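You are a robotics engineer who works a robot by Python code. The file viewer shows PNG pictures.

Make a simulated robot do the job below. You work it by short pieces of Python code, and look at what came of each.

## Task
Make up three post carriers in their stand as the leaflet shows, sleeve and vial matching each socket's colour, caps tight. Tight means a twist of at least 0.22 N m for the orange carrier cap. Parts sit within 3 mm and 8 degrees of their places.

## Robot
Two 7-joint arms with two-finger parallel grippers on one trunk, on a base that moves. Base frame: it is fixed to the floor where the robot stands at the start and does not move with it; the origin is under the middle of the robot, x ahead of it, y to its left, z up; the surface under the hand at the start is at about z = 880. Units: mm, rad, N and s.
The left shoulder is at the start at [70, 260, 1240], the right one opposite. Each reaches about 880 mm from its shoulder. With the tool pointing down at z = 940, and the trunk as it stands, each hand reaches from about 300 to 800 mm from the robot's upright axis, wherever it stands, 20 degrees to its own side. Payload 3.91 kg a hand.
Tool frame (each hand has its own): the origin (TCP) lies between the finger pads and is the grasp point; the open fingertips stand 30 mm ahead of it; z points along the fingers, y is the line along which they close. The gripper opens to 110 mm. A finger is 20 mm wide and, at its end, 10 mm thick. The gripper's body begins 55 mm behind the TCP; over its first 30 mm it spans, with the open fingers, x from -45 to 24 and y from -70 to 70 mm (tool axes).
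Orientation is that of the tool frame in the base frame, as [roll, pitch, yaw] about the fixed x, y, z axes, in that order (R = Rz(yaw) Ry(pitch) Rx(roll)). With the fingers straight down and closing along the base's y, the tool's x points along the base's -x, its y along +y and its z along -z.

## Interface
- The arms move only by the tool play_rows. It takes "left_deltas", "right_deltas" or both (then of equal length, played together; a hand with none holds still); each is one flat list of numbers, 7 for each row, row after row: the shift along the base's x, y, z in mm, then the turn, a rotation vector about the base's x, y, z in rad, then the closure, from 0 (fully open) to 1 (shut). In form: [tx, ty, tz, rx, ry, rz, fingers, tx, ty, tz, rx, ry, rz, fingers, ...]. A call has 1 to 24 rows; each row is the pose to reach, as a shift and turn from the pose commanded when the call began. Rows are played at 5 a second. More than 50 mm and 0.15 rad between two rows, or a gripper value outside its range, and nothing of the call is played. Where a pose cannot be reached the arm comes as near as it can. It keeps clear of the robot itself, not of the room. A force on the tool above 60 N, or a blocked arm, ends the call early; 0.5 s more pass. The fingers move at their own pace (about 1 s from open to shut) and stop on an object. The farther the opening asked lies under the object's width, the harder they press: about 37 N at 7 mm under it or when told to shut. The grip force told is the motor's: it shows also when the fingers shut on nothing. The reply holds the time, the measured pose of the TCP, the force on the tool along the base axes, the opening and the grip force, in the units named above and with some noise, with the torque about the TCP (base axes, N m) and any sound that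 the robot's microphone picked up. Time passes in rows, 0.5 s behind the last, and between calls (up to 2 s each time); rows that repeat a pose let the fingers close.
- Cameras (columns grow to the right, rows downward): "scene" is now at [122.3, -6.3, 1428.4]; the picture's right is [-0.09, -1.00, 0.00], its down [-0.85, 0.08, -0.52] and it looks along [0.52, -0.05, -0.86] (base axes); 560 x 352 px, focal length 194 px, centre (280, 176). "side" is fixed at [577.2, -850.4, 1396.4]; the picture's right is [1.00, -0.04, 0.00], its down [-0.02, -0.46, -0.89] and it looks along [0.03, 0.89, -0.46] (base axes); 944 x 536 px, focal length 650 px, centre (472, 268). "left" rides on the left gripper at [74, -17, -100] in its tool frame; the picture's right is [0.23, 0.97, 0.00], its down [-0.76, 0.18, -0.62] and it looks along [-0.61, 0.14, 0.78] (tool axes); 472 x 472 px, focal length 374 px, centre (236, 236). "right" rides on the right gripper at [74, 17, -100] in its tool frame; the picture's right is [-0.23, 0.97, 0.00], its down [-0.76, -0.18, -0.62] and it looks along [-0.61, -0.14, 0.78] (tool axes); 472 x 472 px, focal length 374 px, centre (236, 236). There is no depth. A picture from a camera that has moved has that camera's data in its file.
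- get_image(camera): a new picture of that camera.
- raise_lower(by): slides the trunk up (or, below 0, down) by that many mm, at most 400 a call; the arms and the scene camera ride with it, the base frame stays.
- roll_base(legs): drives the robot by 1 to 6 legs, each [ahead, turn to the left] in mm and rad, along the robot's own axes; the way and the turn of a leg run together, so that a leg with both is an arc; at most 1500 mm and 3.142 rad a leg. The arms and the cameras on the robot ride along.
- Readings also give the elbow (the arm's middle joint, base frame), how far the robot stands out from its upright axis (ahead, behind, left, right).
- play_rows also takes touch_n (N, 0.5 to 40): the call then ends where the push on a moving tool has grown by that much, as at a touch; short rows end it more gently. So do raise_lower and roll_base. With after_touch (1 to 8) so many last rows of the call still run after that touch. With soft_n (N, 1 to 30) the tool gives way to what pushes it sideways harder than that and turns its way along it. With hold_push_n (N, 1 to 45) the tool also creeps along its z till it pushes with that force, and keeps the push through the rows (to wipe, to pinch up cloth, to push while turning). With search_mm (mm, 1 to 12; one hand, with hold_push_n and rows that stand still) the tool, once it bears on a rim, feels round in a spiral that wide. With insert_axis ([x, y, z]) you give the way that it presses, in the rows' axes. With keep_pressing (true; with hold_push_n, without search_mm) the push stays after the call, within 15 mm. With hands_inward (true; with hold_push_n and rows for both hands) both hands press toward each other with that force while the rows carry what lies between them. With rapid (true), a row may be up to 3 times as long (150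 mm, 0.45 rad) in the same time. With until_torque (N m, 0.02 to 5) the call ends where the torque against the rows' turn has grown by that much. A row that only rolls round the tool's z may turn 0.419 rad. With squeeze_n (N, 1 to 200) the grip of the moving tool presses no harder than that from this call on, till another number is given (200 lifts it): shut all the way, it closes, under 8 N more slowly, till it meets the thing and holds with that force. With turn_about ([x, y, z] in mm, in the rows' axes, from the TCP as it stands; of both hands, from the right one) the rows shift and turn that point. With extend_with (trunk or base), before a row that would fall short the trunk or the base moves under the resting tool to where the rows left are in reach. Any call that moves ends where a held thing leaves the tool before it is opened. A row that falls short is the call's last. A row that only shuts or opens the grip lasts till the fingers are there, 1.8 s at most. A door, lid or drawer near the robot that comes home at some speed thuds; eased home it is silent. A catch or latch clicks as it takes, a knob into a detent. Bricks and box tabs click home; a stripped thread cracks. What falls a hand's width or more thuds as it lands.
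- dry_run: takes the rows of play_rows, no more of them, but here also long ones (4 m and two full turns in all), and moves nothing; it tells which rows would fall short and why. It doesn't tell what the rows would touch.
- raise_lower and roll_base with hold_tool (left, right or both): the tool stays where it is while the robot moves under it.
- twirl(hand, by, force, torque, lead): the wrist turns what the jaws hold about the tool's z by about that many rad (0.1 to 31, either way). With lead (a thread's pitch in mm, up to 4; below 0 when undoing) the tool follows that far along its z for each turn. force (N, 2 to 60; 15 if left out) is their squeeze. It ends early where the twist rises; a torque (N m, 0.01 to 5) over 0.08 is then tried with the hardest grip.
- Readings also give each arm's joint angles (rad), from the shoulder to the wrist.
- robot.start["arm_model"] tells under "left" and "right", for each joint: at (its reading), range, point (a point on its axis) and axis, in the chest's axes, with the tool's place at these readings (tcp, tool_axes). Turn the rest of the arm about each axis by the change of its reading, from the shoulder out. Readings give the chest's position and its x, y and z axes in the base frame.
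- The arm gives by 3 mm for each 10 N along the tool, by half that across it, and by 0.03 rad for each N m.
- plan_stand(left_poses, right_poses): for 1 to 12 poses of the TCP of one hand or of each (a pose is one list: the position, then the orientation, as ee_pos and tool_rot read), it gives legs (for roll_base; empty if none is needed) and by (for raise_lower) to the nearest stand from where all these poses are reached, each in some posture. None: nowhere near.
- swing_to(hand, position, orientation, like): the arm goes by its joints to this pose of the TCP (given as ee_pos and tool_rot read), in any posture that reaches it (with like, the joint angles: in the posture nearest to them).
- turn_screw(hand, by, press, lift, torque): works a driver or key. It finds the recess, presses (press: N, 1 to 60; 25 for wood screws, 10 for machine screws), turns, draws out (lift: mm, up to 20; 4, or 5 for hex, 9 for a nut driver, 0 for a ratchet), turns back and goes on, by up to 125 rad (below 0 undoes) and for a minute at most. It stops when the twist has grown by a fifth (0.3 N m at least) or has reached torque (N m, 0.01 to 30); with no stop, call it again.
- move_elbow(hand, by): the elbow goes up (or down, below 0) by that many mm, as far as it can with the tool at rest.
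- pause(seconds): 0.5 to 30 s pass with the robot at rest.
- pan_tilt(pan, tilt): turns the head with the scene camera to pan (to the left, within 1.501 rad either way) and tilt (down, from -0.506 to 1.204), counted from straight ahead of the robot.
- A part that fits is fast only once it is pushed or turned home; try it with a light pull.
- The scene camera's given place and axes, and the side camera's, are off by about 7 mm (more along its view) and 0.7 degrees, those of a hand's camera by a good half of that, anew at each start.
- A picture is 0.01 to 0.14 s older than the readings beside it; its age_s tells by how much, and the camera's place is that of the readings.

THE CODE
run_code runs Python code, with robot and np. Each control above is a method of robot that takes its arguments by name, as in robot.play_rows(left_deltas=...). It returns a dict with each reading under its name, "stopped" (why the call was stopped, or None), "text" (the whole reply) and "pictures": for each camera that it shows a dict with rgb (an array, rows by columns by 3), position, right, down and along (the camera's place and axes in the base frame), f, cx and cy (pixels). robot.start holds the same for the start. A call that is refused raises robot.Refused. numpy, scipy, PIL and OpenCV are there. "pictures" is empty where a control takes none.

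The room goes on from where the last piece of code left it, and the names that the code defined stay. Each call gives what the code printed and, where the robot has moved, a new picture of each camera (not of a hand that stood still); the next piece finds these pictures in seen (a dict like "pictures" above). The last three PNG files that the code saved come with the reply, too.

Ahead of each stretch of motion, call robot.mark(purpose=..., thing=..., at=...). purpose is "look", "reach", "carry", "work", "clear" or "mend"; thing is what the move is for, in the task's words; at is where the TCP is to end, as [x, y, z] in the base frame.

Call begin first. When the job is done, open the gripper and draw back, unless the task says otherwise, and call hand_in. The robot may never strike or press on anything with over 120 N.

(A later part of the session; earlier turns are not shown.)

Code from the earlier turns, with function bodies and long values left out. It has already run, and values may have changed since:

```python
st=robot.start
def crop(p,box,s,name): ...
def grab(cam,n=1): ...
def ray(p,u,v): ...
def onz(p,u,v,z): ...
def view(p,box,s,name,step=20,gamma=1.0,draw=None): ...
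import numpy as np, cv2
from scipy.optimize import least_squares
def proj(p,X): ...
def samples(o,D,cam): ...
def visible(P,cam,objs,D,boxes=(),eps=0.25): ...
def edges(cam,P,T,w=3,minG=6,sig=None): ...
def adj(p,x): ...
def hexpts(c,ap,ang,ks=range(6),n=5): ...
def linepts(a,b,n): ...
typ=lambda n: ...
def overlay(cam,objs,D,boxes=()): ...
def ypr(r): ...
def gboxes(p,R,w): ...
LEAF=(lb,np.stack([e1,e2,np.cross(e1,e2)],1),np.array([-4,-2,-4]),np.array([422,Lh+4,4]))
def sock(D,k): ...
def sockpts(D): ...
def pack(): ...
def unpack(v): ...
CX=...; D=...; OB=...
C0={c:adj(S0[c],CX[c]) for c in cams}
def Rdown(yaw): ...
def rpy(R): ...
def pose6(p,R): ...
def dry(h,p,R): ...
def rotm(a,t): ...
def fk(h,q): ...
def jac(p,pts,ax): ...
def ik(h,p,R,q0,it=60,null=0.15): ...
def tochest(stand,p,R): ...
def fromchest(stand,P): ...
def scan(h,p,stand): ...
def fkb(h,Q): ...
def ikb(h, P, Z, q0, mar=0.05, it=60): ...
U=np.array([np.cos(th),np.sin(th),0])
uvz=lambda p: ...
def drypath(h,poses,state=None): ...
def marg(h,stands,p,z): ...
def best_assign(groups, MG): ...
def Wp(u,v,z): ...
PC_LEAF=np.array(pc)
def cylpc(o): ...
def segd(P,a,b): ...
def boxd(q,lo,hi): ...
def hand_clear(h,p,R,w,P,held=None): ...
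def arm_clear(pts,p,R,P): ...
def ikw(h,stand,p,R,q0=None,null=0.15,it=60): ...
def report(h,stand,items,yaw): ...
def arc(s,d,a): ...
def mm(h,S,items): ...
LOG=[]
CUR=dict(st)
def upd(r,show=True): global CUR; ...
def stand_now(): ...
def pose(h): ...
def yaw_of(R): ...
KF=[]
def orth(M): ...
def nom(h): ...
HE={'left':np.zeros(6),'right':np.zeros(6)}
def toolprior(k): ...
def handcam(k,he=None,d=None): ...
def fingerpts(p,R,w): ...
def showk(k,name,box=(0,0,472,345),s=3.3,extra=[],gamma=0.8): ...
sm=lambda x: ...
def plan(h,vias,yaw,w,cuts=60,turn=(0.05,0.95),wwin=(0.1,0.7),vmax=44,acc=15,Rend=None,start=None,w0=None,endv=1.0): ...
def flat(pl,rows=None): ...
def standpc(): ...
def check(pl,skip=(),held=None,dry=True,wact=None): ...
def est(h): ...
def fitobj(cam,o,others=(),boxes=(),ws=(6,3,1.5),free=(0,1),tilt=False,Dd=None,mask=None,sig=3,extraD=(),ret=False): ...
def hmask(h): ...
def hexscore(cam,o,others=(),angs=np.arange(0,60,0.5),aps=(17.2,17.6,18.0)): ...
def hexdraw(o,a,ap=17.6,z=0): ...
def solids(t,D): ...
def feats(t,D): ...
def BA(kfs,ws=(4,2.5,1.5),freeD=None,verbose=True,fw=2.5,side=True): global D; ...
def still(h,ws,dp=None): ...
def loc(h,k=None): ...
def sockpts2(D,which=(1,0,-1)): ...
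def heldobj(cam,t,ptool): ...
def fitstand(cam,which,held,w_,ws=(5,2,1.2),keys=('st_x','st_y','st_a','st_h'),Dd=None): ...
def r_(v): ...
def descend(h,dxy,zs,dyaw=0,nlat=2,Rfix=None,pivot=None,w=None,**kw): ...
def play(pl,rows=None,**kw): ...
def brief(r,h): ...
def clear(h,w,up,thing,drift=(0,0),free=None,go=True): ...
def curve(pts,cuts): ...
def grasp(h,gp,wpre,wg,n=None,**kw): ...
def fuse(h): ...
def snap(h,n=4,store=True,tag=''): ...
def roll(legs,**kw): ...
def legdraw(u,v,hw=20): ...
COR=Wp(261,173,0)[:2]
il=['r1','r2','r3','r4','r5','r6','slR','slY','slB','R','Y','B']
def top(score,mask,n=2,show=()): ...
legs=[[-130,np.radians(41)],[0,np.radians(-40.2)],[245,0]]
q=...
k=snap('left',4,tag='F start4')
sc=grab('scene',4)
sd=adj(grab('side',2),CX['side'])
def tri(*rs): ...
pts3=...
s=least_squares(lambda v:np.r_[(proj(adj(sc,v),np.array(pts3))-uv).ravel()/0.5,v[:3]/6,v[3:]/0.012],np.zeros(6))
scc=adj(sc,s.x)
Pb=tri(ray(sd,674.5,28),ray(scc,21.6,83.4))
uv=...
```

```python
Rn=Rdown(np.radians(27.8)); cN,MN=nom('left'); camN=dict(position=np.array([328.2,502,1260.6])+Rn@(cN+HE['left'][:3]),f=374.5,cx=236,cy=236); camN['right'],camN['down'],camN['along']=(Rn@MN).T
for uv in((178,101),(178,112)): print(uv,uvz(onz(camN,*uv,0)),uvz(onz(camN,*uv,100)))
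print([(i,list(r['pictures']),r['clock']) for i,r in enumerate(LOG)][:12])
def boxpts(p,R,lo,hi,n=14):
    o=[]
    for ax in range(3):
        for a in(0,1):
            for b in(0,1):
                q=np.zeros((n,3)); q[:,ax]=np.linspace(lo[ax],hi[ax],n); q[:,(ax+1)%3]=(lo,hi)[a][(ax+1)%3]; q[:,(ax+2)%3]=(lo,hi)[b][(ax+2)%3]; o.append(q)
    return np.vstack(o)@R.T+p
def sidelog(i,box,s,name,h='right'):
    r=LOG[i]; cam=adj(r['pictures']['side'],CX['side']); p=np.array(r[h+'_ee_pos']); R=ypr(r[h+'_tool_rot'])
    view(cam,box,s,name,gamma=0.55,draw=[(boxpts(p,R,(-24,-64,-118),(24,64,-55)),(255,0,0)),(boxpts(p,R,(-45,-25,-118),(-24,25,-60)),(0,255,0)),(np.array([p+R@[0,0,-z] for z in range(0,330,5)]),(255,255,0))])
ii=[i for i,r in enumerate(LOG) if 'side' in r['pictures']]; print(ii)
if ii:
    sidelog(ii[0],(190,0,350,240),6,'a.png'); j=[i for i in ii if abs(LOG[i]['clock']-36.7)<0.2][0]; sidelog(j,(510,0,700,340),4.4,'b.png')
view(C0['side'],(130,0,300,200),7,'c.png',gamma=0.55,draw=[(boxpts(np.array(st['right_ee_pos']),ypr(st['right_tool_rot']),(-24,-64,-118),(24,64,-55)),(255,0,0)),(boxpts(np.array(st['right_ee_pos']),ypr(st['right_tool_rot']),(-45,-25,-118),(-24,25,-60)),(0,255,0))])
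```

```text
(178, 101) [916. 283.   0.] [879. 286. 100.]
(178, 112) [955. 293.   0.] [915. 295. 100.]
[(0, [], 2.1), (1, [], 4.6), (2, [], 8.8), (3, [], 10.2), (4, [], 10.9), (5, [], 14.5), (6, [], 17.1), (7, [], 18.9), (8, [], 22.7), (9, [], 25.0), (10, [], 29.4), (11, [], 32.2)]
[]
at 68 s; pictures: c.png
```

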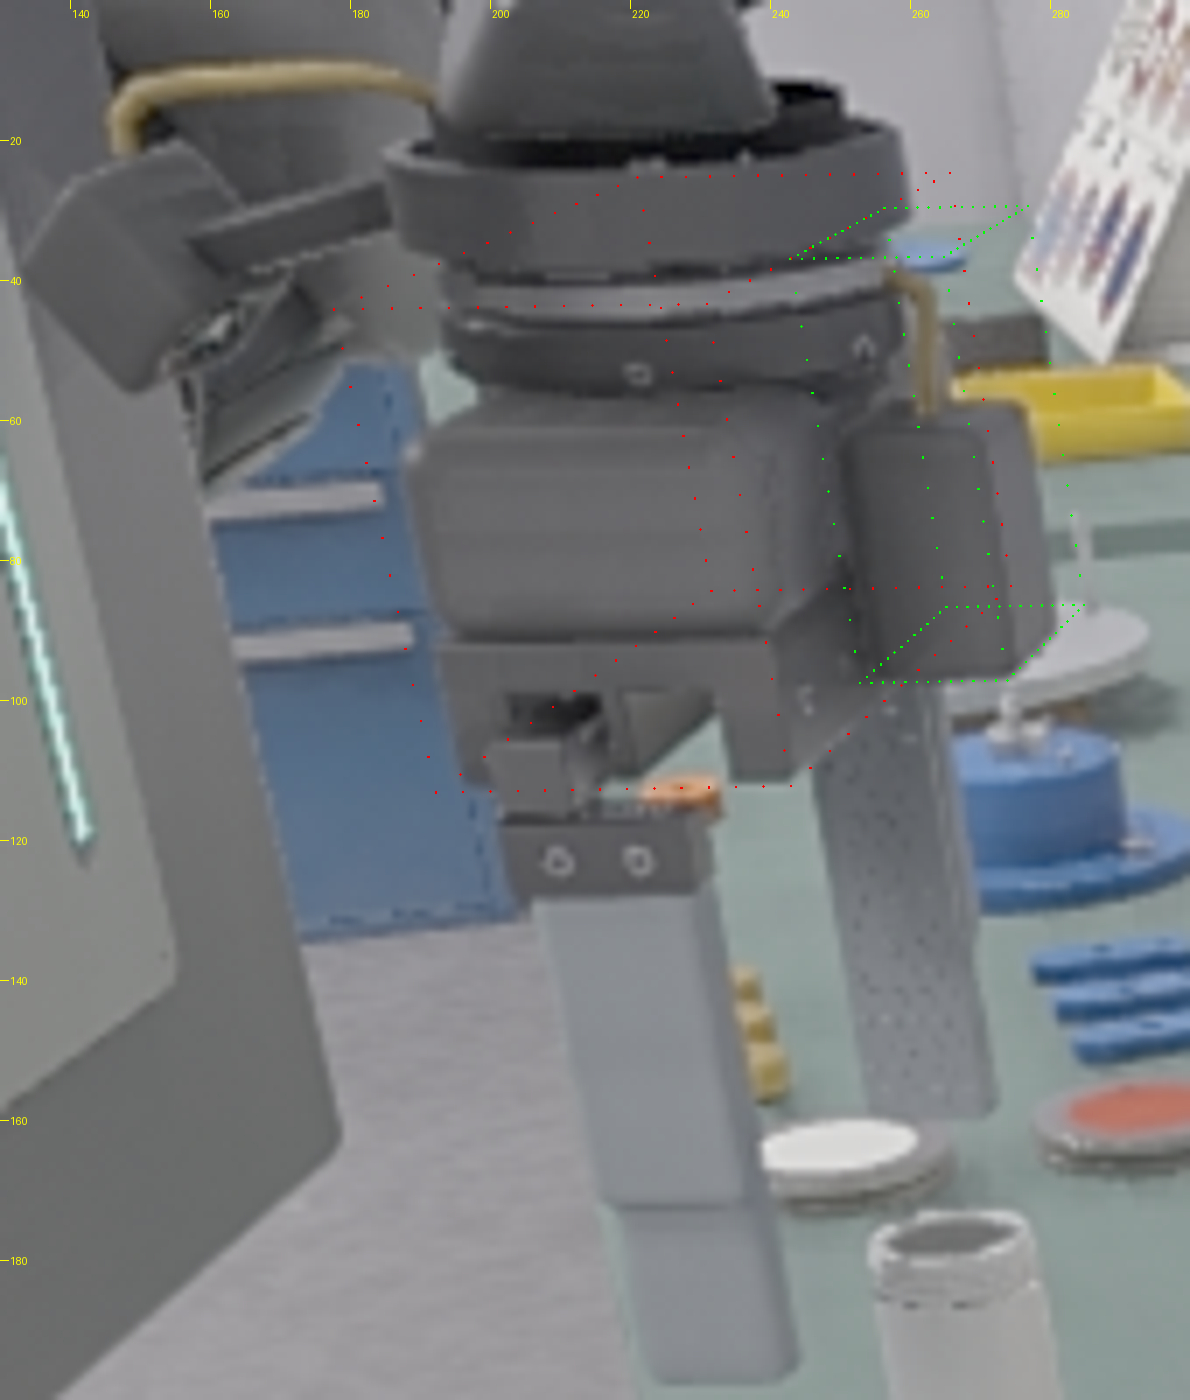

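```python
def hand_clear(h,p,R,w,P,held=None):
    q=(P-p)@R; s=17 if h=='right' else -17; a=w/2; out={}
    out['fing']=min(np.min([boxd(q*[1,g,1],(-10,a,-60),(10,a+10,30)),boxd(q*[1,g,1],(-12,a,-60),(12,a+16,6))]) for g in(1,-1))
    out['body']=min(boxd(q,(-25,-65,-108),(25,65,-55)).min(),boxd(q,(-46,-24,-108),(-24,24,-58)).min())
    out['cam']=min((np.linalg.norm(q-[84,s,-112],axis=1)-27).min(),(segd(q,np.array([30,0,-135.]),np.array([80,s,-135.]))-14).min())
    if held is not None:
        r,z0,z1=held; dr=np.hypot(q[:,0],q[:,1])-r; dz=np.maximum(z0-q[:,2],q[:,2]-z1)
        out['held']=(np.hypot(np.maximum(dr,0),np.maximum(dz,0))+np.minimum(np.maximum(dr,dz),0)).min()
    return out
def arm_clear(pts,p,R,P):
    return {'wrist':(segd(P,p-R[:,2]*140,pts[5])-40).min(),'w2':(segd(P,pts[5],pts[4])-56).min(),'fore':(segd(P,pts[4],pts[3])-56).min(),'upper':(segd(P,pts[3],pts[1])-65).min()}
PC_WALL=np.array([Wp(925,v,z) for v in range(-700,300,15) for z in range(880,1240,15)]+[Wp(902,v,z) for v in range(-700,200,12) for z in range(1240,1480,15)]+[Wp(903+17*np.cos(a),195+17*np.sin(a),z) for a in np.arange(8)*np.pi/4 for z in range(880,1480,12)])
def check(pl,skip=(),held=None,dry=True,wact=None,show=45):
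    h=pl['h']; clouds={n:cylpc(o) for n,o in OB.items() if n not in skip}; clouds['leaf']=PC_LEAF
    if 'stand' not in skip: clouds['stand']=standpc()
    clouds['wall']=PC_WALL
    oh='left' if h=='right' else 'right'; po,Ro=pose(oh); eo=np.array(CUR[oh+'_elbow'])
    clouds['other']=np.vstack([po+np.array([[x,y,z] for x in(-47,0,50,115) for y in(-75,0,75) for z in(30,-30,-80,-130,-190,-270) if x<60 or(y==0 and z==-130)])@Ro.T,np.linspace(po-Ro[:,2]*270,eo,6)])
    best={}; q=np.array(CUR[h+'_joint angles']); s=stand_now(); mj=9; q7=[]
    for i,(p,R,w) in enumerate(pl['dense']):
        q,e,m,pts=ikw(h,s,p,R,q,null=0.05,it=12); mj=min(mj,m if i>3 else 9); q7.append(q[6])
        for n,P in clouds.items():
            if n not in('leaf','wall','other','stand') and np.linalg.norm(P[0,:2]-p[:2])>250: continue
            c=hand_clear(h,p,R,wact or w,P,held)
            if n in('leaf','wall','other'): c.update(arm_clear(pts,p,R,P))
            for k,v in c.items():
                if v<best.get(n,(1e9,))[0]: best[n]=(v,k,i)
    print('rows',len(pl['rows']),'L %.0f'%pl['L'],'jmargin %.2f'%mj,'q7 %.2f..%.2f'%(min(q7),max(q7)),'n',len(pl['dense']),'| clear',{n:(round(v),k,i) for n,(v,k,i) in sorted(best.items(),key=lambda a:a[1][0]) if v<show})
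    if dry:
        rows=pl['rows']; rows=rows if len(rows)<=24 else [rows[int(i)] for i in np.linspace(0,len(rows)-1,24)]
        txt=robot.dry_run(**{h+'_deltas':flat(pl,rows)})['text']; print(txt)
        if 'every row' not in txt: return -1
    return min(v for v,k,i in best.values())
def look(h,n,tag='',ws=(8,4,2),free=(0,1),name='a.png',nf=3):
    k=snap(h,nf,tag=tag or 'hover '+n); c=loc(h); bx=gboxes(c['p'],c['R'],k['w'])+[LEAF]
    o=fitobj(c,OB[n],others=[v for m,v in OB.items() if m!=n],boxes=bx,mask=hmask(h),ws=ws,free=free); print(n,o['p'],'n',o['n'],'med %.2f'%o['rms'],'vs map',o['p']-OB[n]['p'],'in tool',c['R'].T@(o['p']-c['p']))
    view(c,(80,20,400,320),3,name,gamma=0.8,draw=overlay(c,[o],D,bx)); return k,c,o
ZT=879.6
loc('left'); g=np.r_[OB['r6']['p'][:2],ZT+33]
pl=plan('left',[g+[0,0,130],g+[0,0,22]],-150,80,cuts=((100,60),),turn=(0,0.8))
if check(pl)>8:
    robot.mark(purpose='reach',thing='black ring',at=g.tolist())
    r=play(pl); k,c,o=look('left','r6',free=(0,1,2))
```

```text
rows 20 L 357 jmargin 0.26 q7 0.16..2.49 n 35 | clear {'r6': (17, 'fing', 34), 'capB': (25, 'fing', 34)}
every row is in reach
t 72.2 stopped: - | p [759.1   0.2 934.2] yaw -150.0 tilt [ 0.02 -0.03] w 80.0 grip 0.0 F [0.7, -0.6, 0.7] T [0.0, 0.0, 0.0] q [ 1.54  0.71 -2.16  1.41 -0.96  0.07  0.16] chest z 1357.9
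{'stops so far': 3}
   aim err [ 1.1  -0.73 -0.4 ]
r6 [757.75   1.79 879.21] n 130 med 0.41 vs map [-0.25  0.86 -0.22] in tool [-1.06 -0.98 54.48]
at 72 s; pictures: scene, left, side, a.png
```

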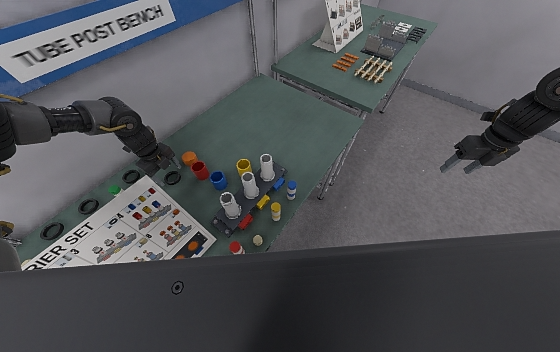

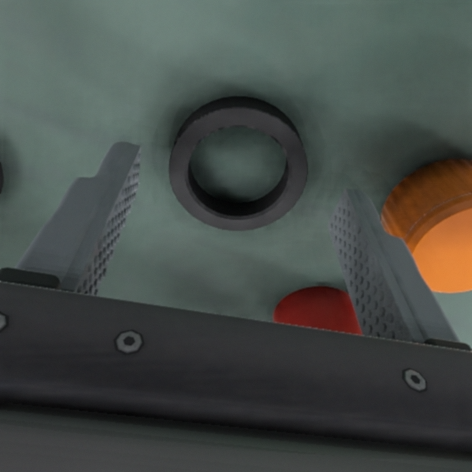

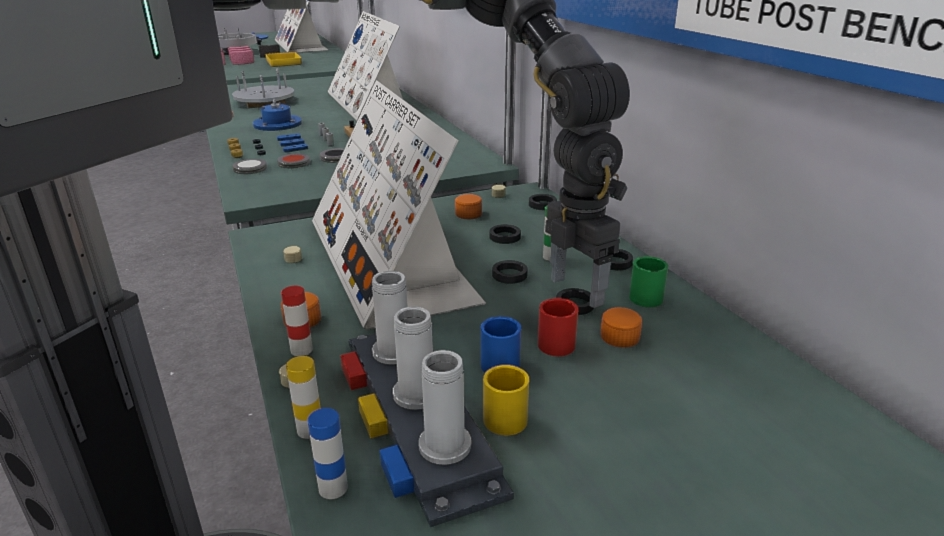

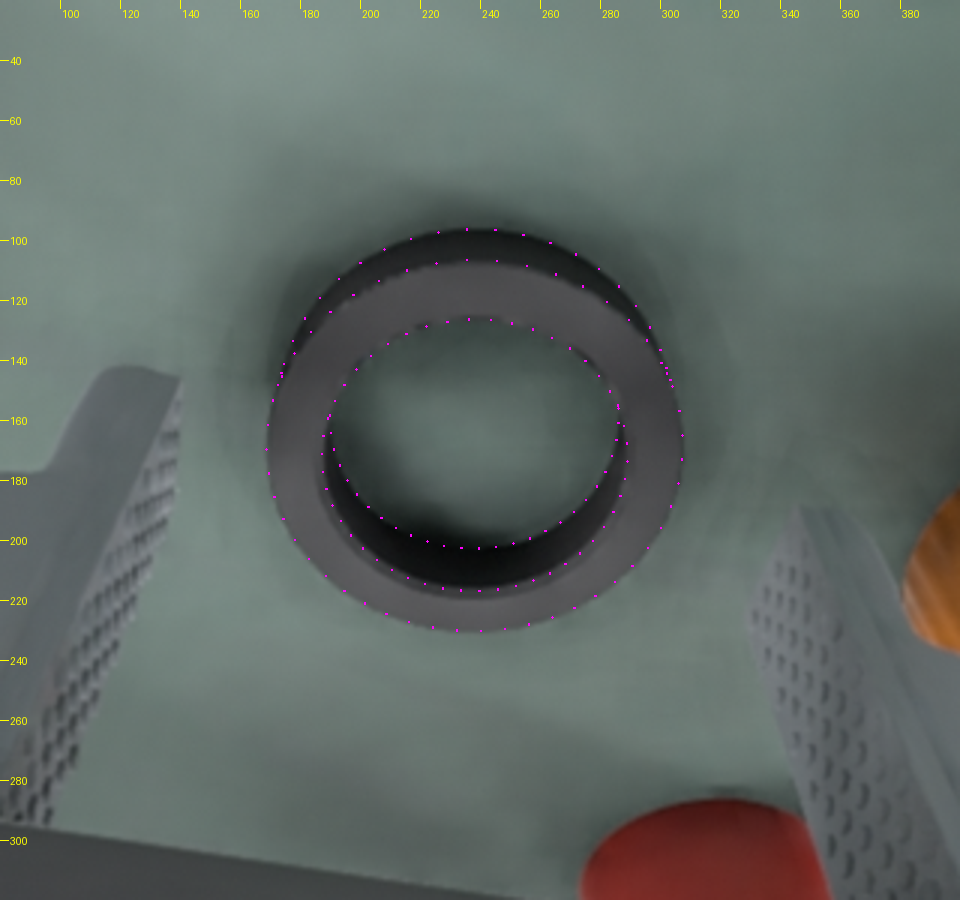

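```python
_f1=feats
D.update(ring_c1=1.0,ring_c0=0.3,sl_c1=1.0)
def feats(t,D):
    if t=='ring': return [(D['ring_ro'],D['ring_h']),(D['ring_ro'],0),(D['ring_ri'],D['ring_h']-D['ring_c1']),(D['ring_ri'],D['ring_c0'])],[(D['ring_ro'],0,D['ring_h'])]
    if t=='sleeve': return [(D['sl_ro'],D['sl_h']),(D['sl_ro'],0),(D['sl_ri'],D['sl_h']-D['sl_c1'])],[(D['sl_ro'],0,D['sl_h'])]
    return _f1(t,D)
_s1=solids
def solids(t,D):
    if t=='ring': return [(D['ring_ri']+0.3,D['ring_ro'],0.6,D['ring_h']-1.2),(D['ring_ri']+1.5,D['ring_ro'],0,D['ring_h'])]
    if t=='sleeve': return [(D['sl_ri']+0.3,D['sl_ro'],0,D['sl_h']-1.2),(D['sl_ri']+1.5,D['sl_ro'],0,D['sl_h'])]
    return _s1(t,D)
o2=fitobj(c,o,boxes=gboxes(c['p'],c['R'],k['w']),ws=(2.5,2,1.5),free=(0,1,2),extraD=('ring_ri','ring_c1','ring_c0','ring_h')); print(o2,c['R'].T@(o2['p']-c['p']))
D.update(o2['D']); 
o=fitobj(c,o,boxes=gboxes(c['p'],c['R'],k['w']),ws=(2,1.5),free=(0,1,2)); print(o)
view(c,(150,80,330,250),6,'a.png',gamma=0.6,draw=overlay(c,[o],D))
TOP=ZT+10+122.7
gp=np.r_[o['p'][:2],ZT+33]
hover=np.r_[OB['tB']['p'][:2],TOP+10+33]
pl=plan('left',[gp+[0,0,175],hover+[0,0,50],hover],-150,53,cuts=((120,110),(80,28)),w0=53,start=(gp,Rdown(np.radians(-150))))
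check(pl,skip=('r6',),held=(30,20,33),wact=59,dry=False)
```

```text
{'t': 'ring', 'p': array([757.72,   1.76, 878.7 ]), 'n': 134, 'rms': 0.10427190366108578, 'D': {'ring_ri': 21.59, 'ring_c1': 1.21, 'ring_c0': 0.67, 'ring_h': 12.99}} [-1.1  -0.97 55.  ]
{'t': 'ring', 'p': array([757.72,   1.76, 878.69]), 'n': 134, 'rms': 0.10555177053384426}
rows 18 L 548 jmargin 0.29 q7 0.14..1.02 n 54 | clear {'tB': (11, 'held', 53), 'capB': (30, 'fing', 0), 'tY': (37, 'fing', 53)}
at 72 s; pictures: a.png
```

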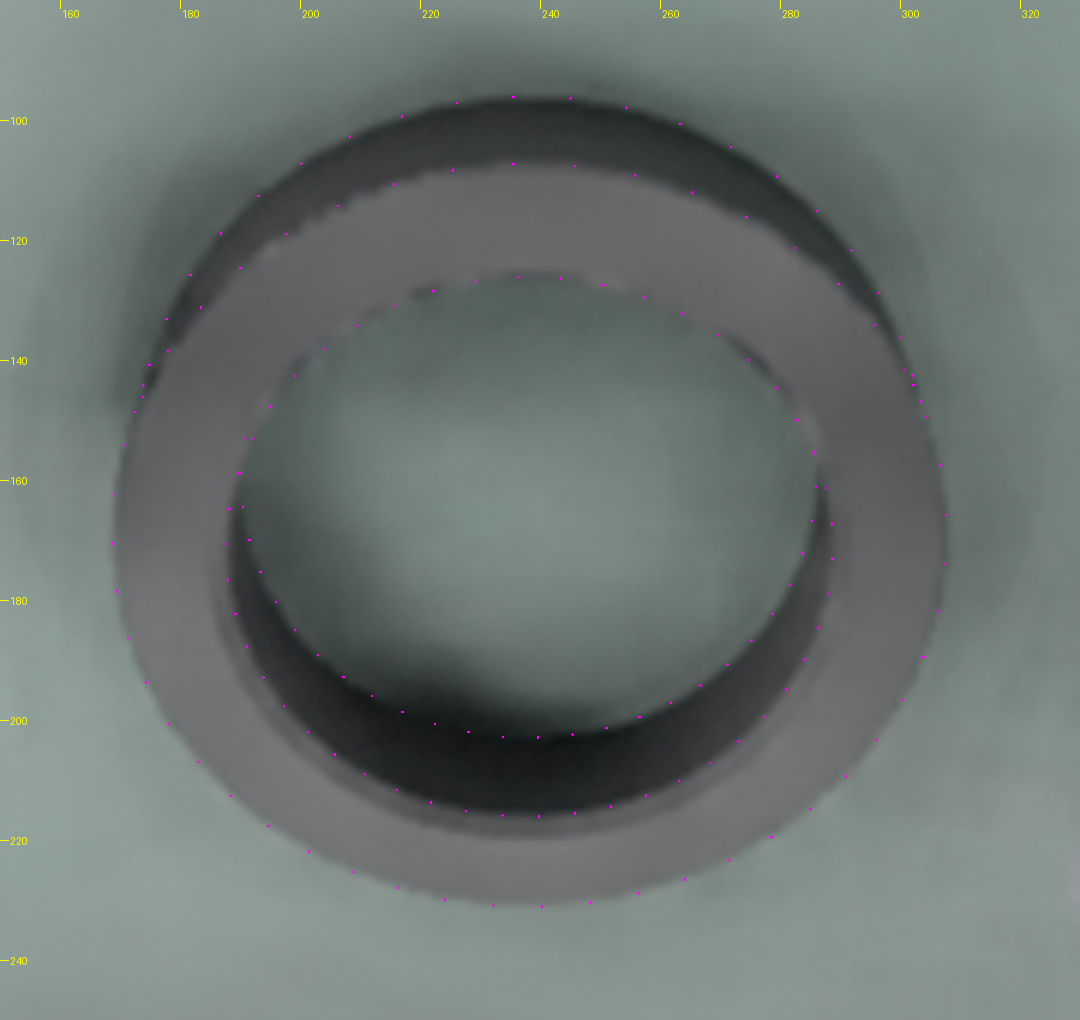

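```python
def aim(h,t,pt,tube,extra=(),name='a.png',nf=4,ws=(6,3,1.5),tilt=True,tag='',box=(110,20,370,300)):
    k=snap(h,nf,tag=tag or 'aim '+tube); c=loc(h); bx=gboxes(c['p'],c['R'],k['w'])
    rest=[v for m,v in OB.items() if m!=tube and np.linalg.norm(v['p'][:2]-OB[tube]['p'][:2])<120]
    ho=fitobj(c,heldobj(c,t,pt),boxes=bx,mask=hmask(h),ws=ws,free=(0,1,2),tilt=tilt,sig=(2,1,1.5))
    k['held']=dict(t=t,p=c['R'].T@(ho['p']-c['p']))
    ot=fitobj(c,OB[tube],others=[ho]+rest,boxes=bx,mask=hmask(h),ws=ws,free=(0,1,2),sig=(3,3,0.5))
    print('held in tool',k['held']['p'],'axis',np.degrees(ho.get('R')[:2,2]),'n',ho['n'],'med %.2f'%ho['rms'],'| tube vs map',ot['p']-OB[tube]['p'],'n',ot['n'],'med %.2f'%ot['rms'])
    dxy=(ot['p']-ho['p'])[:2]; gap=ho['p'][2]-ot['p'][2]-D['b_h']; print('dxy',dxy,'gap %.1f'%gap)
    dr=[]
    for ob,col in((ho,(255,0,255)),(ot,(255,0,0))):
        P,T=samples(ob,D,c); v=visible(P,c,[ho,ot]+rest,D,bx)
        if v.sum()>1: dr.append((P[v],col))
    view(c,box,4,name,gamma=0.7,draw=dr); return dxy,gap,ho,ot
r=grasp('left',gp,70,53)
k,c=fuse('left')
pl=plan('left',[c['p']+[0,0,125],hover+[0,0,55],hover],-150,53,cuts=((95,130),(90,32)),w0=53)
if check(pl,skip=('r6',),held=(30,20,33),wact=59)>6 and 55<r['left_width']<61:
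    robot.mark(purpose='carry',thing='black ring',at=[*hover[:2],962])
    r=play(pl); OB.pop('r6')
    dxy,gap,ho,ot=aim('left','ring',[0,0,33.5],'tB')
```

```text
t 73.9 stopped: - | p [758.5  -0.4 913.4] yaw -150.0 tilt [-0.08 -0.09] w 57.6 grip 21.8 F [-0.3, -0.8, 1.0] T [0.02, 0.03, 0.04] q [ 1.49  0.7  -2.16  1.37 -0.93  0.06  0.15] chest z 1357.9
{'stops so far': 3}
   aim err [ 0.78 -2.16  0.8 ]
   vs cmd chain [ 0.81 -0.87  0.3 ] [-0.07  0.08  0.  ]
rows 17 L 512 jmargin 0.31 q7 0.14..1.02 n 51 | clear {'tB': (11, 'held', 50), 'capB': (30, 'fing', 0), 'tY': (37, 'fing', 50)}
every row is in reach
t 78.3 stopped: - | p [ 561.1 -326.6 1054.9] yaw -150.0 tilt [-0.08 -0.09] w 57.4 grip 21.4 F [0.7, 0.5, 0.7] T [0.02, 0.0, -0.01] q [ 1.73 -0.02 -1.97  1.48 -1.18  0.19  0.94] chest z 1355.6
{'stops so far': 3}
   aim err [ 0.92 -3.11 -0.4 ]
   vs cmd chain [ 1.48 -2.39 -0.51] [-0.2   0.15  0.03]
held in tool [ 0.05  0.24 33.78] axis [ 0.24 -0.08] n 127 med 0.18 | tube vs map [0.35 0.53 0.22] n 128 med 0.18
dxy [-0.93  2.2 ] gap 8.4
at 78 s; pictures: scene, left, side, a.png
```

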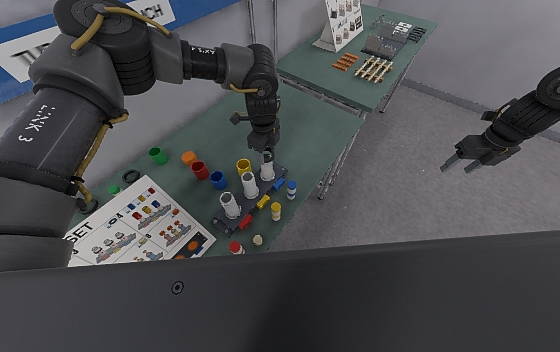

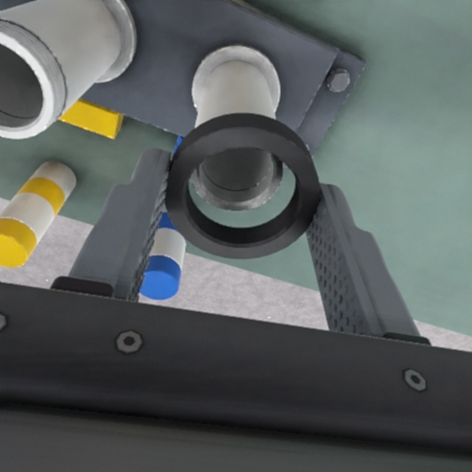

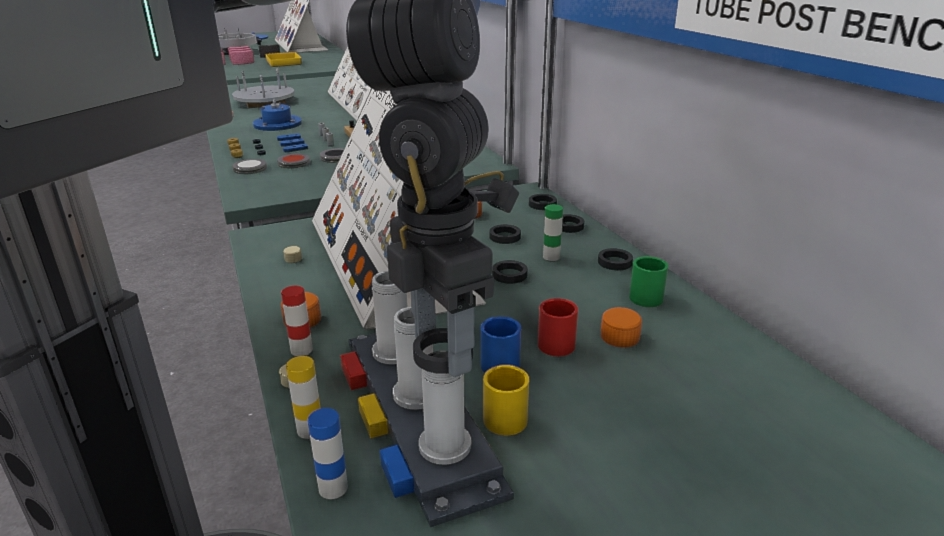

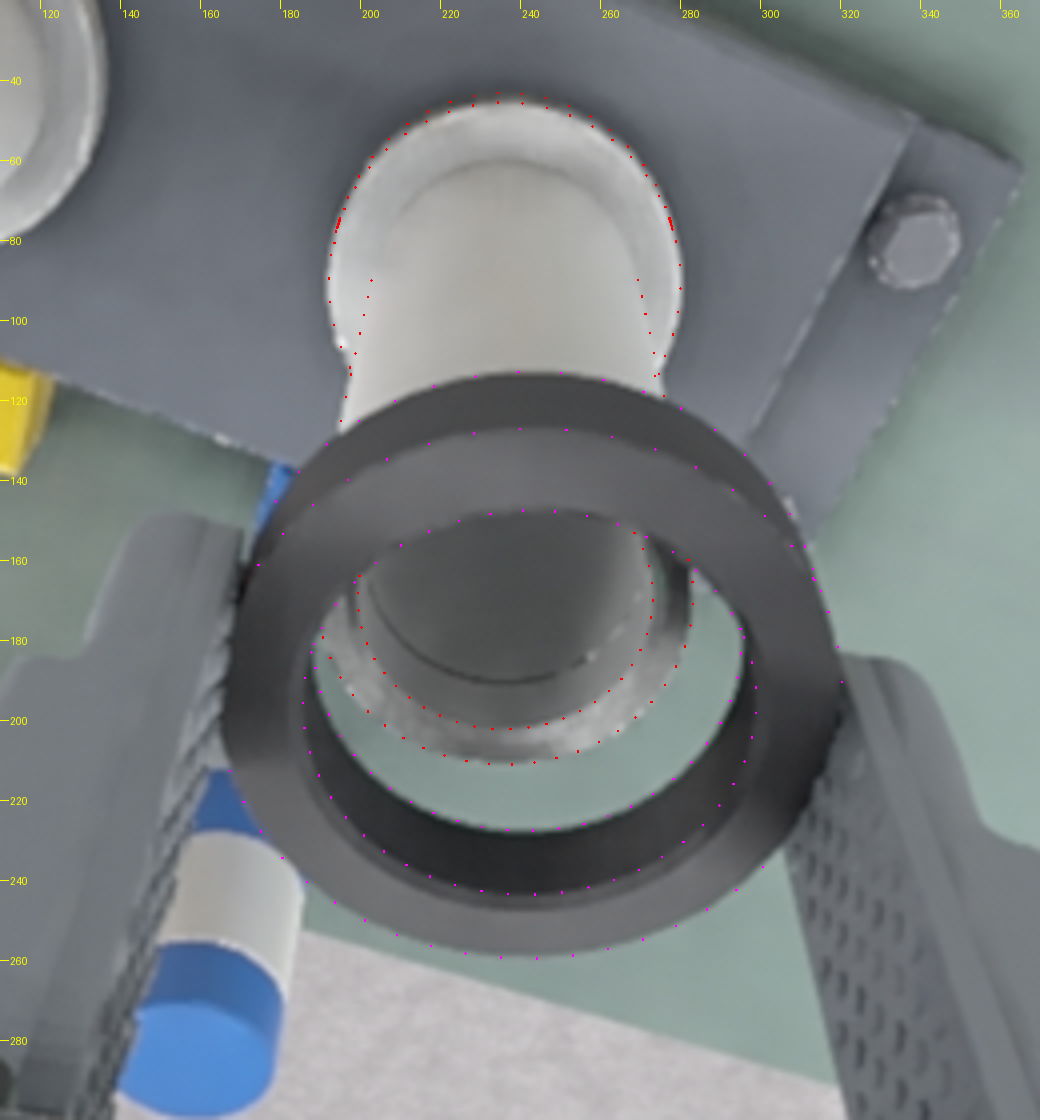

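```python
def brief(r,h):
    p,R=pose(h); print('t',r['clock'],'stopped:',(r['stopped'] or '-')[:95],'| p',p,'yaw %.1f'%yaw_of(R),'tilt',np.degrees(R[:2,2]).round(2),'w',r[h+'_width'],'grip',r[h+'_gripper_force'],'F',r[h+'_contact_force'],'T',r[h+'_wrist_torque'],'q',np.round(r[h+'_joint angles'],2))
    ex={k:v for k,v in r.items() if k not in st and k not in('pictures','stops so far') and 'joints allow' not in k and not k.startswith('stopped in') and not k.startswith(('left' if h=='right' else 'right'))}
    if ex: print(ex)
tot=gap+33.8+55-4.5
zs=[1.5,4,7,11,16]+list(np.linspace(16,tot,9)[1:])
r=descend('left',dxy,zs,touch_n=6)
sd=adj(grab('side',2),CX['side']); view(sd,(380,310,520,490),6,'a.png',gamma=0.7)
```

```text
t 82.9 stopped: - | p [ 558.7 -323.1  962.1] yaw -150.0 tilt [0.2  0.22] w 57.4 grip 21.7 F [0.5, -0.7, -0.2] T [0.01, 0.02, 0.02] q [ 1.56 -0.06 -2.08  1.37 -1.08  0.09  0.89]
   aim err [-1.75 -0.4   0.29]
   vs cmd chain [ 0.01 -1.1  -0.6 ] [ 0.11 -0.13  0.09]
at 83 s; pictures: scene, left, side, a.png
```

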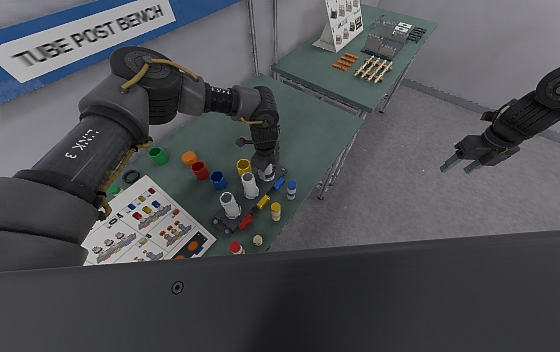

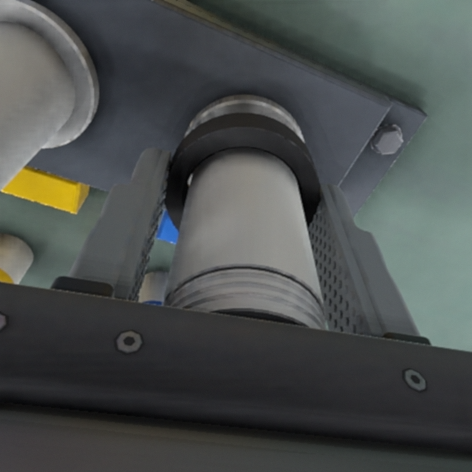

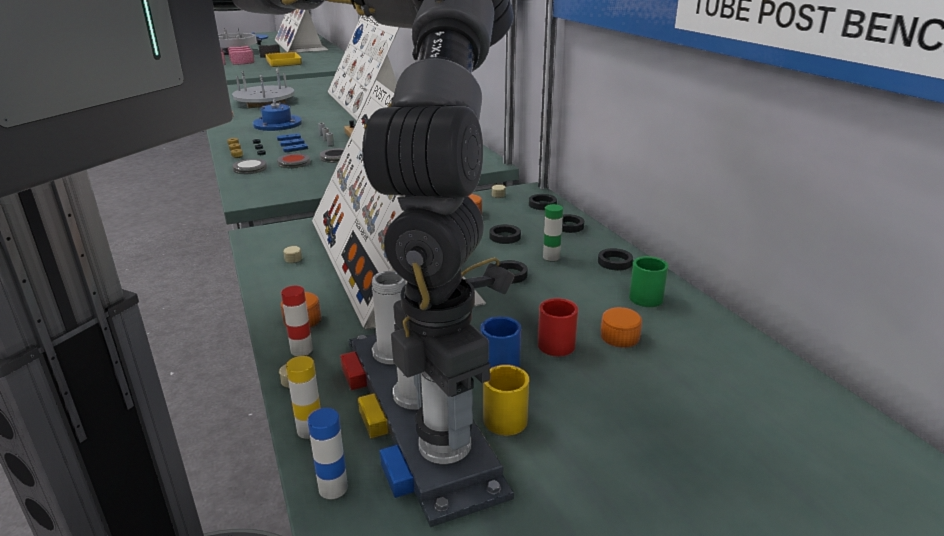

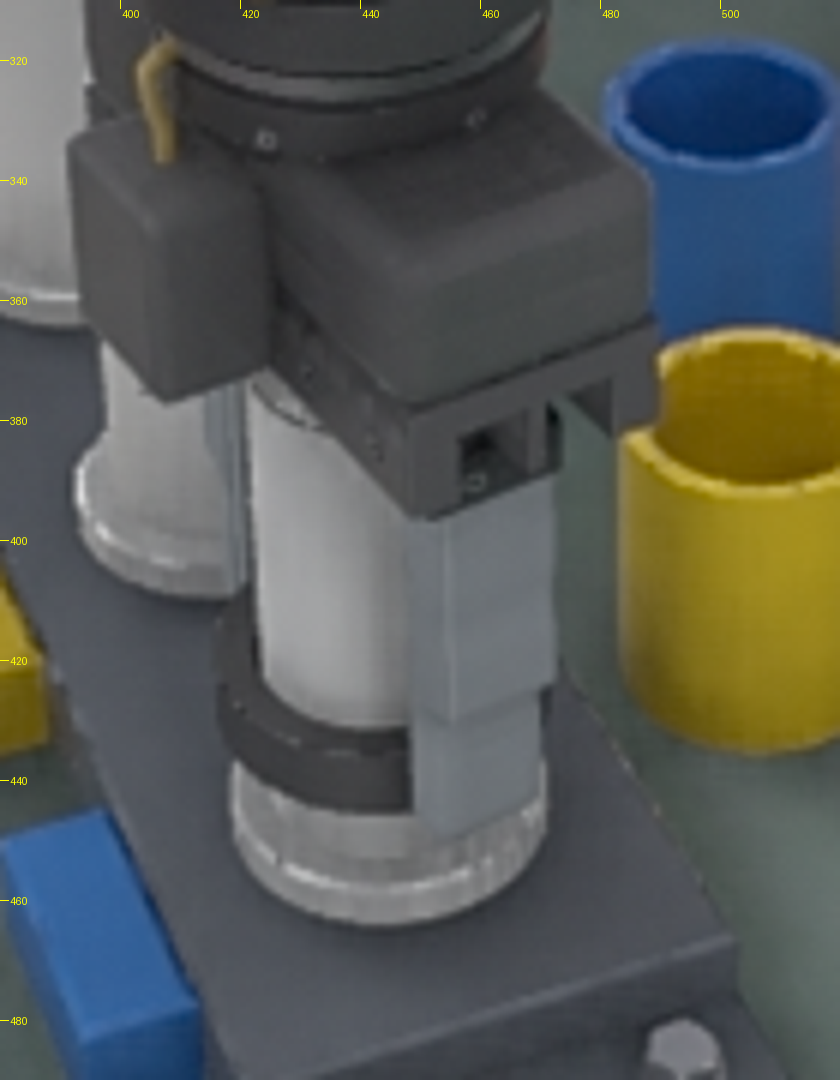

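```python
k,c=fuse('left')
r=clear('left',72,100,'black ring')
OB['ringB1']=dict(t='ring',p=OB['tB']['p']+[0,0,19.7],dz=29.7)
k=snap('left',3,tag='over ringB1'); c=loc('left'); bx=gboxes(c['p'],c['R'],k['w'])
ot=fitobj(c,OB['tB'],others=[OB['ringB1']],boxes=bx,mask=hmask('left'),ws=(5,2.5,1.5)); print('tube',ot['p']-OB['tB']['p'],ot['rms'])
view(c,(110,0,370,260),4,'a.png',gamma=0.7,draw=overlay(c,[ot,OB['ringB1']],D,bx))
sd=adj(grab('side',2),CX['side']); view(sd,(380,310,520,490),6,'b.png',gamma=0.7,draw=overlay(sd,[OB['tB'],OB['ringB1']],D))
g=np.r_[OB['r1']['p'][:2],ZT+33]
for yw in(-150,-165):
    pl=plan('left',[Wp(600,-330,1085),g+[0,0,130],g+[0,0,22]],yw,80,cuts=(120,(100,70)),turn=(0,0.8)); check(pl)
```

```text
t 85.0 stopped: - | p [ 558.5 -320.6 1062.5] yaw -150.0 tilt [0.17 0.4 ] w 72.4 grip 0.1 F [0.3, -0.1, 0.0] T [-0.01, -0.02, -0.01] q [ 1.74 -0.01 -1.97  1.51 -1.19  0.19  0.96]
   aim err [0.41 0.93 0.08]
   vs cmd chain [-0.19  1.4  -0.2 ] [ 0.29 -0.1   0.03]
tube [-0.04  1.6   0.  ] 0.35104058061779553
rows 17 L 535 jmargin 0.31 q7 0.18..0.98 n 53 | clear {'r1': (16, 'fing', 52), 'tB': (23, 'fing', 1), 'tY': (25, 'fing', 3), 'leaf': (31, 'body', 29)}
every row is in reach
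rows 17 L 535 jmargin 0.31 q7 -0.08..0.97 n 53 | clear {'r1': (16, 'fing', 52), 'tB': (23, 'fing', 1), 'tY': (25, 'fing', 3), 'leaf': (36, 'body', 32)}
every row is in reach
at 85 s; pictures: scene, left, side, a.png, b.png
```

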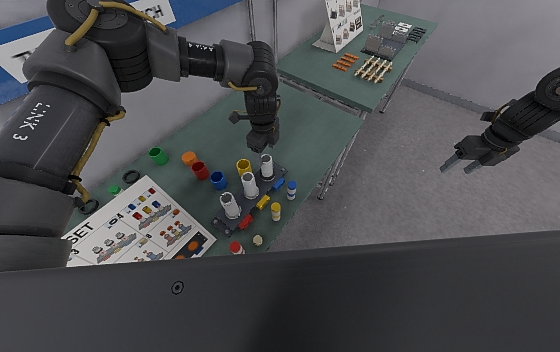

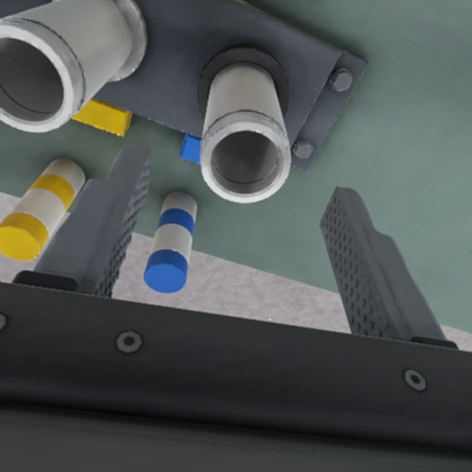

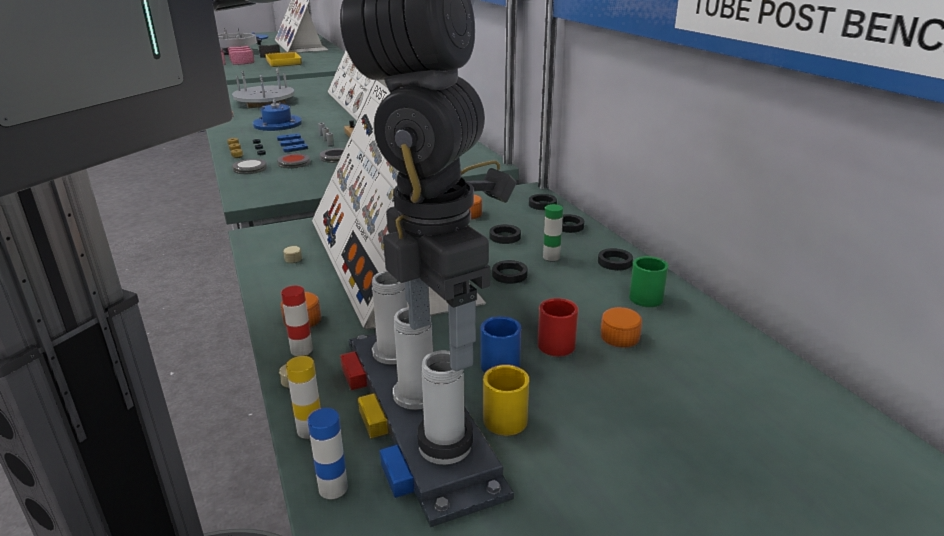

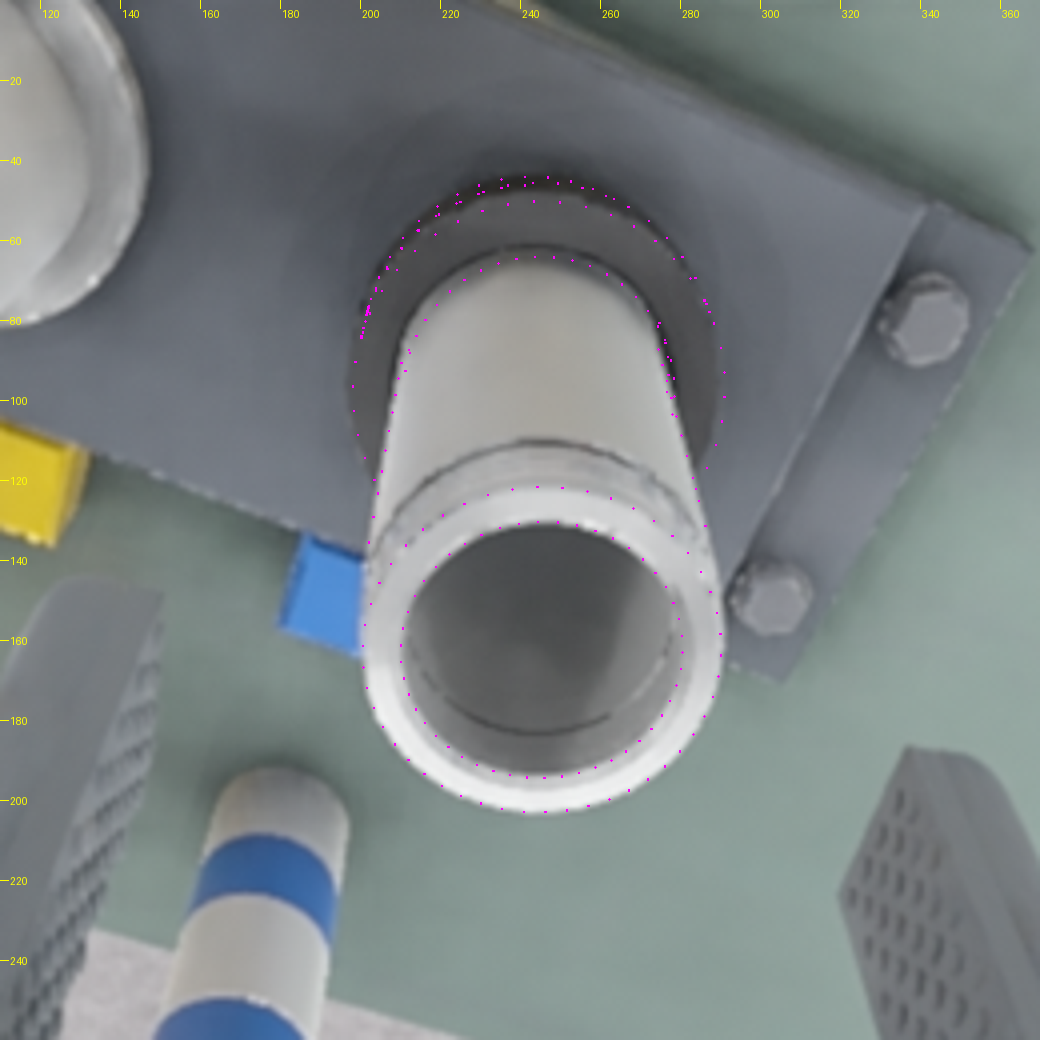

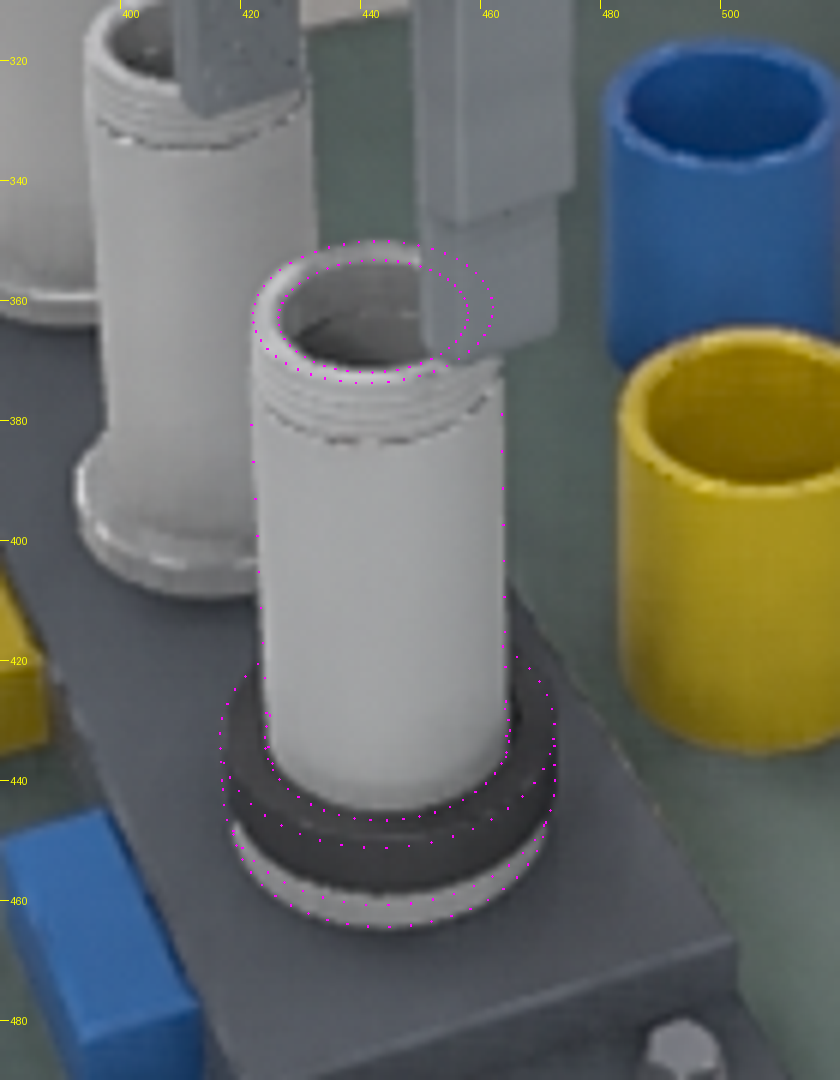

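```python
def sidefit(n,others,box=None,name='b.png',nf=5,free=(0,2),tilt=False,s=8):
    sd=adj(grab('side',nf),CX['side']); bx=[LEAF]+gboxes(*pose('left'),CUR['left_width'])+gboxes(*pose('right'),CUR['right_width'])
    o=fitobj(sd,OB[n],others=[OB[m] for m in others],boxes=bx,free=free,ws=(3,2,1.5),tilt=tilt); print('side fit',n,'d',o['p']-OB[n]['p'],'z %.1f'%o['p'][2],'n',o['n'],'med %.2f'%o['rms'],np.degrees(o['R'][:2,2]) if tilt else '')
    if box: view(sd,box,s,name,gamma=0.6,draw=overlay(sd,[o]+[OB[m] for m in others],D,bx)[:1])
    return o
sidefit('tB',['ringB1']); sidefit('tY',['tB']); sidefit('ringB1',['tB'],(405,410,485,475),tilt=True,s=14)
o=fitobj(c,dict(OB['ringB1'],p=OB['ringB1']['p']+[0,1.6,0]),others=[ot],boxes=bx,ws=(3,2,1.5),free=(0,1,2),sig=(0.5,0.5,3)); print(o['p']-ot['p'],o['rms'])
pl=plan('left',[Wp(600,-340,1085),g+[0,0,130],g+[0,0,22]],-159,80,cuts=(120,(100,70)),turn=(0,0.8))
if check(pl)>8:
    robot.mark(purpose='reach',thing='black ring',at=g.tolist())
    r=play(pl); k,c,o=look('left','r1',free=(0,1,2))
```

```text
side fit tB d [ 0.01  0.   -0.11] z 889.3 n 105 med 0.17 
side fit tY d [-0.09  0.   -0.08] z 889.4 n 95 med 0.16 
side fit ringB1 d [0.75 0.   1.99] z 911.1 n 91 med 0.12 [-0.32  0.22]
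[ 0.25  0.09 20.37] 0.22270103021334361
rows 17 L 537 jmargin 0.31 q7 0.02..0.97 n 53 | clear {'r1': (16, 'fing', 52), 'tB': (24, 'fing', 1), 'tY': (26, 'fing', 3), 'leaf': (37, 'body', 33)}
every row is in reach
t 89.3 stopped: - | p [666.1  99.5 934.6] yaw -158.7 tilt [-0.23 -0.19] w 79.3 grip 0.1 F [-0.2, 0.7, 0.9] T [-0.05, -0.02, 0.0] q [ 1.55  1.05 -2.17  1.85 -0.97 -0.16  0.04]
   aim err [ 0.14 -2.83  0.  ]
   vs cmd chain [ 0.24 -1.28  0.25] [-0.01  0.06  0.3 ]
r1 [665.46 102.56 878.66] n 132 med 0.15 vs map [-0.5   0.23 -0.78] in tool [-0.1  -1.98 56.2 ]
at 89 s; pictures: scene, left, side, b.png, a.png
```

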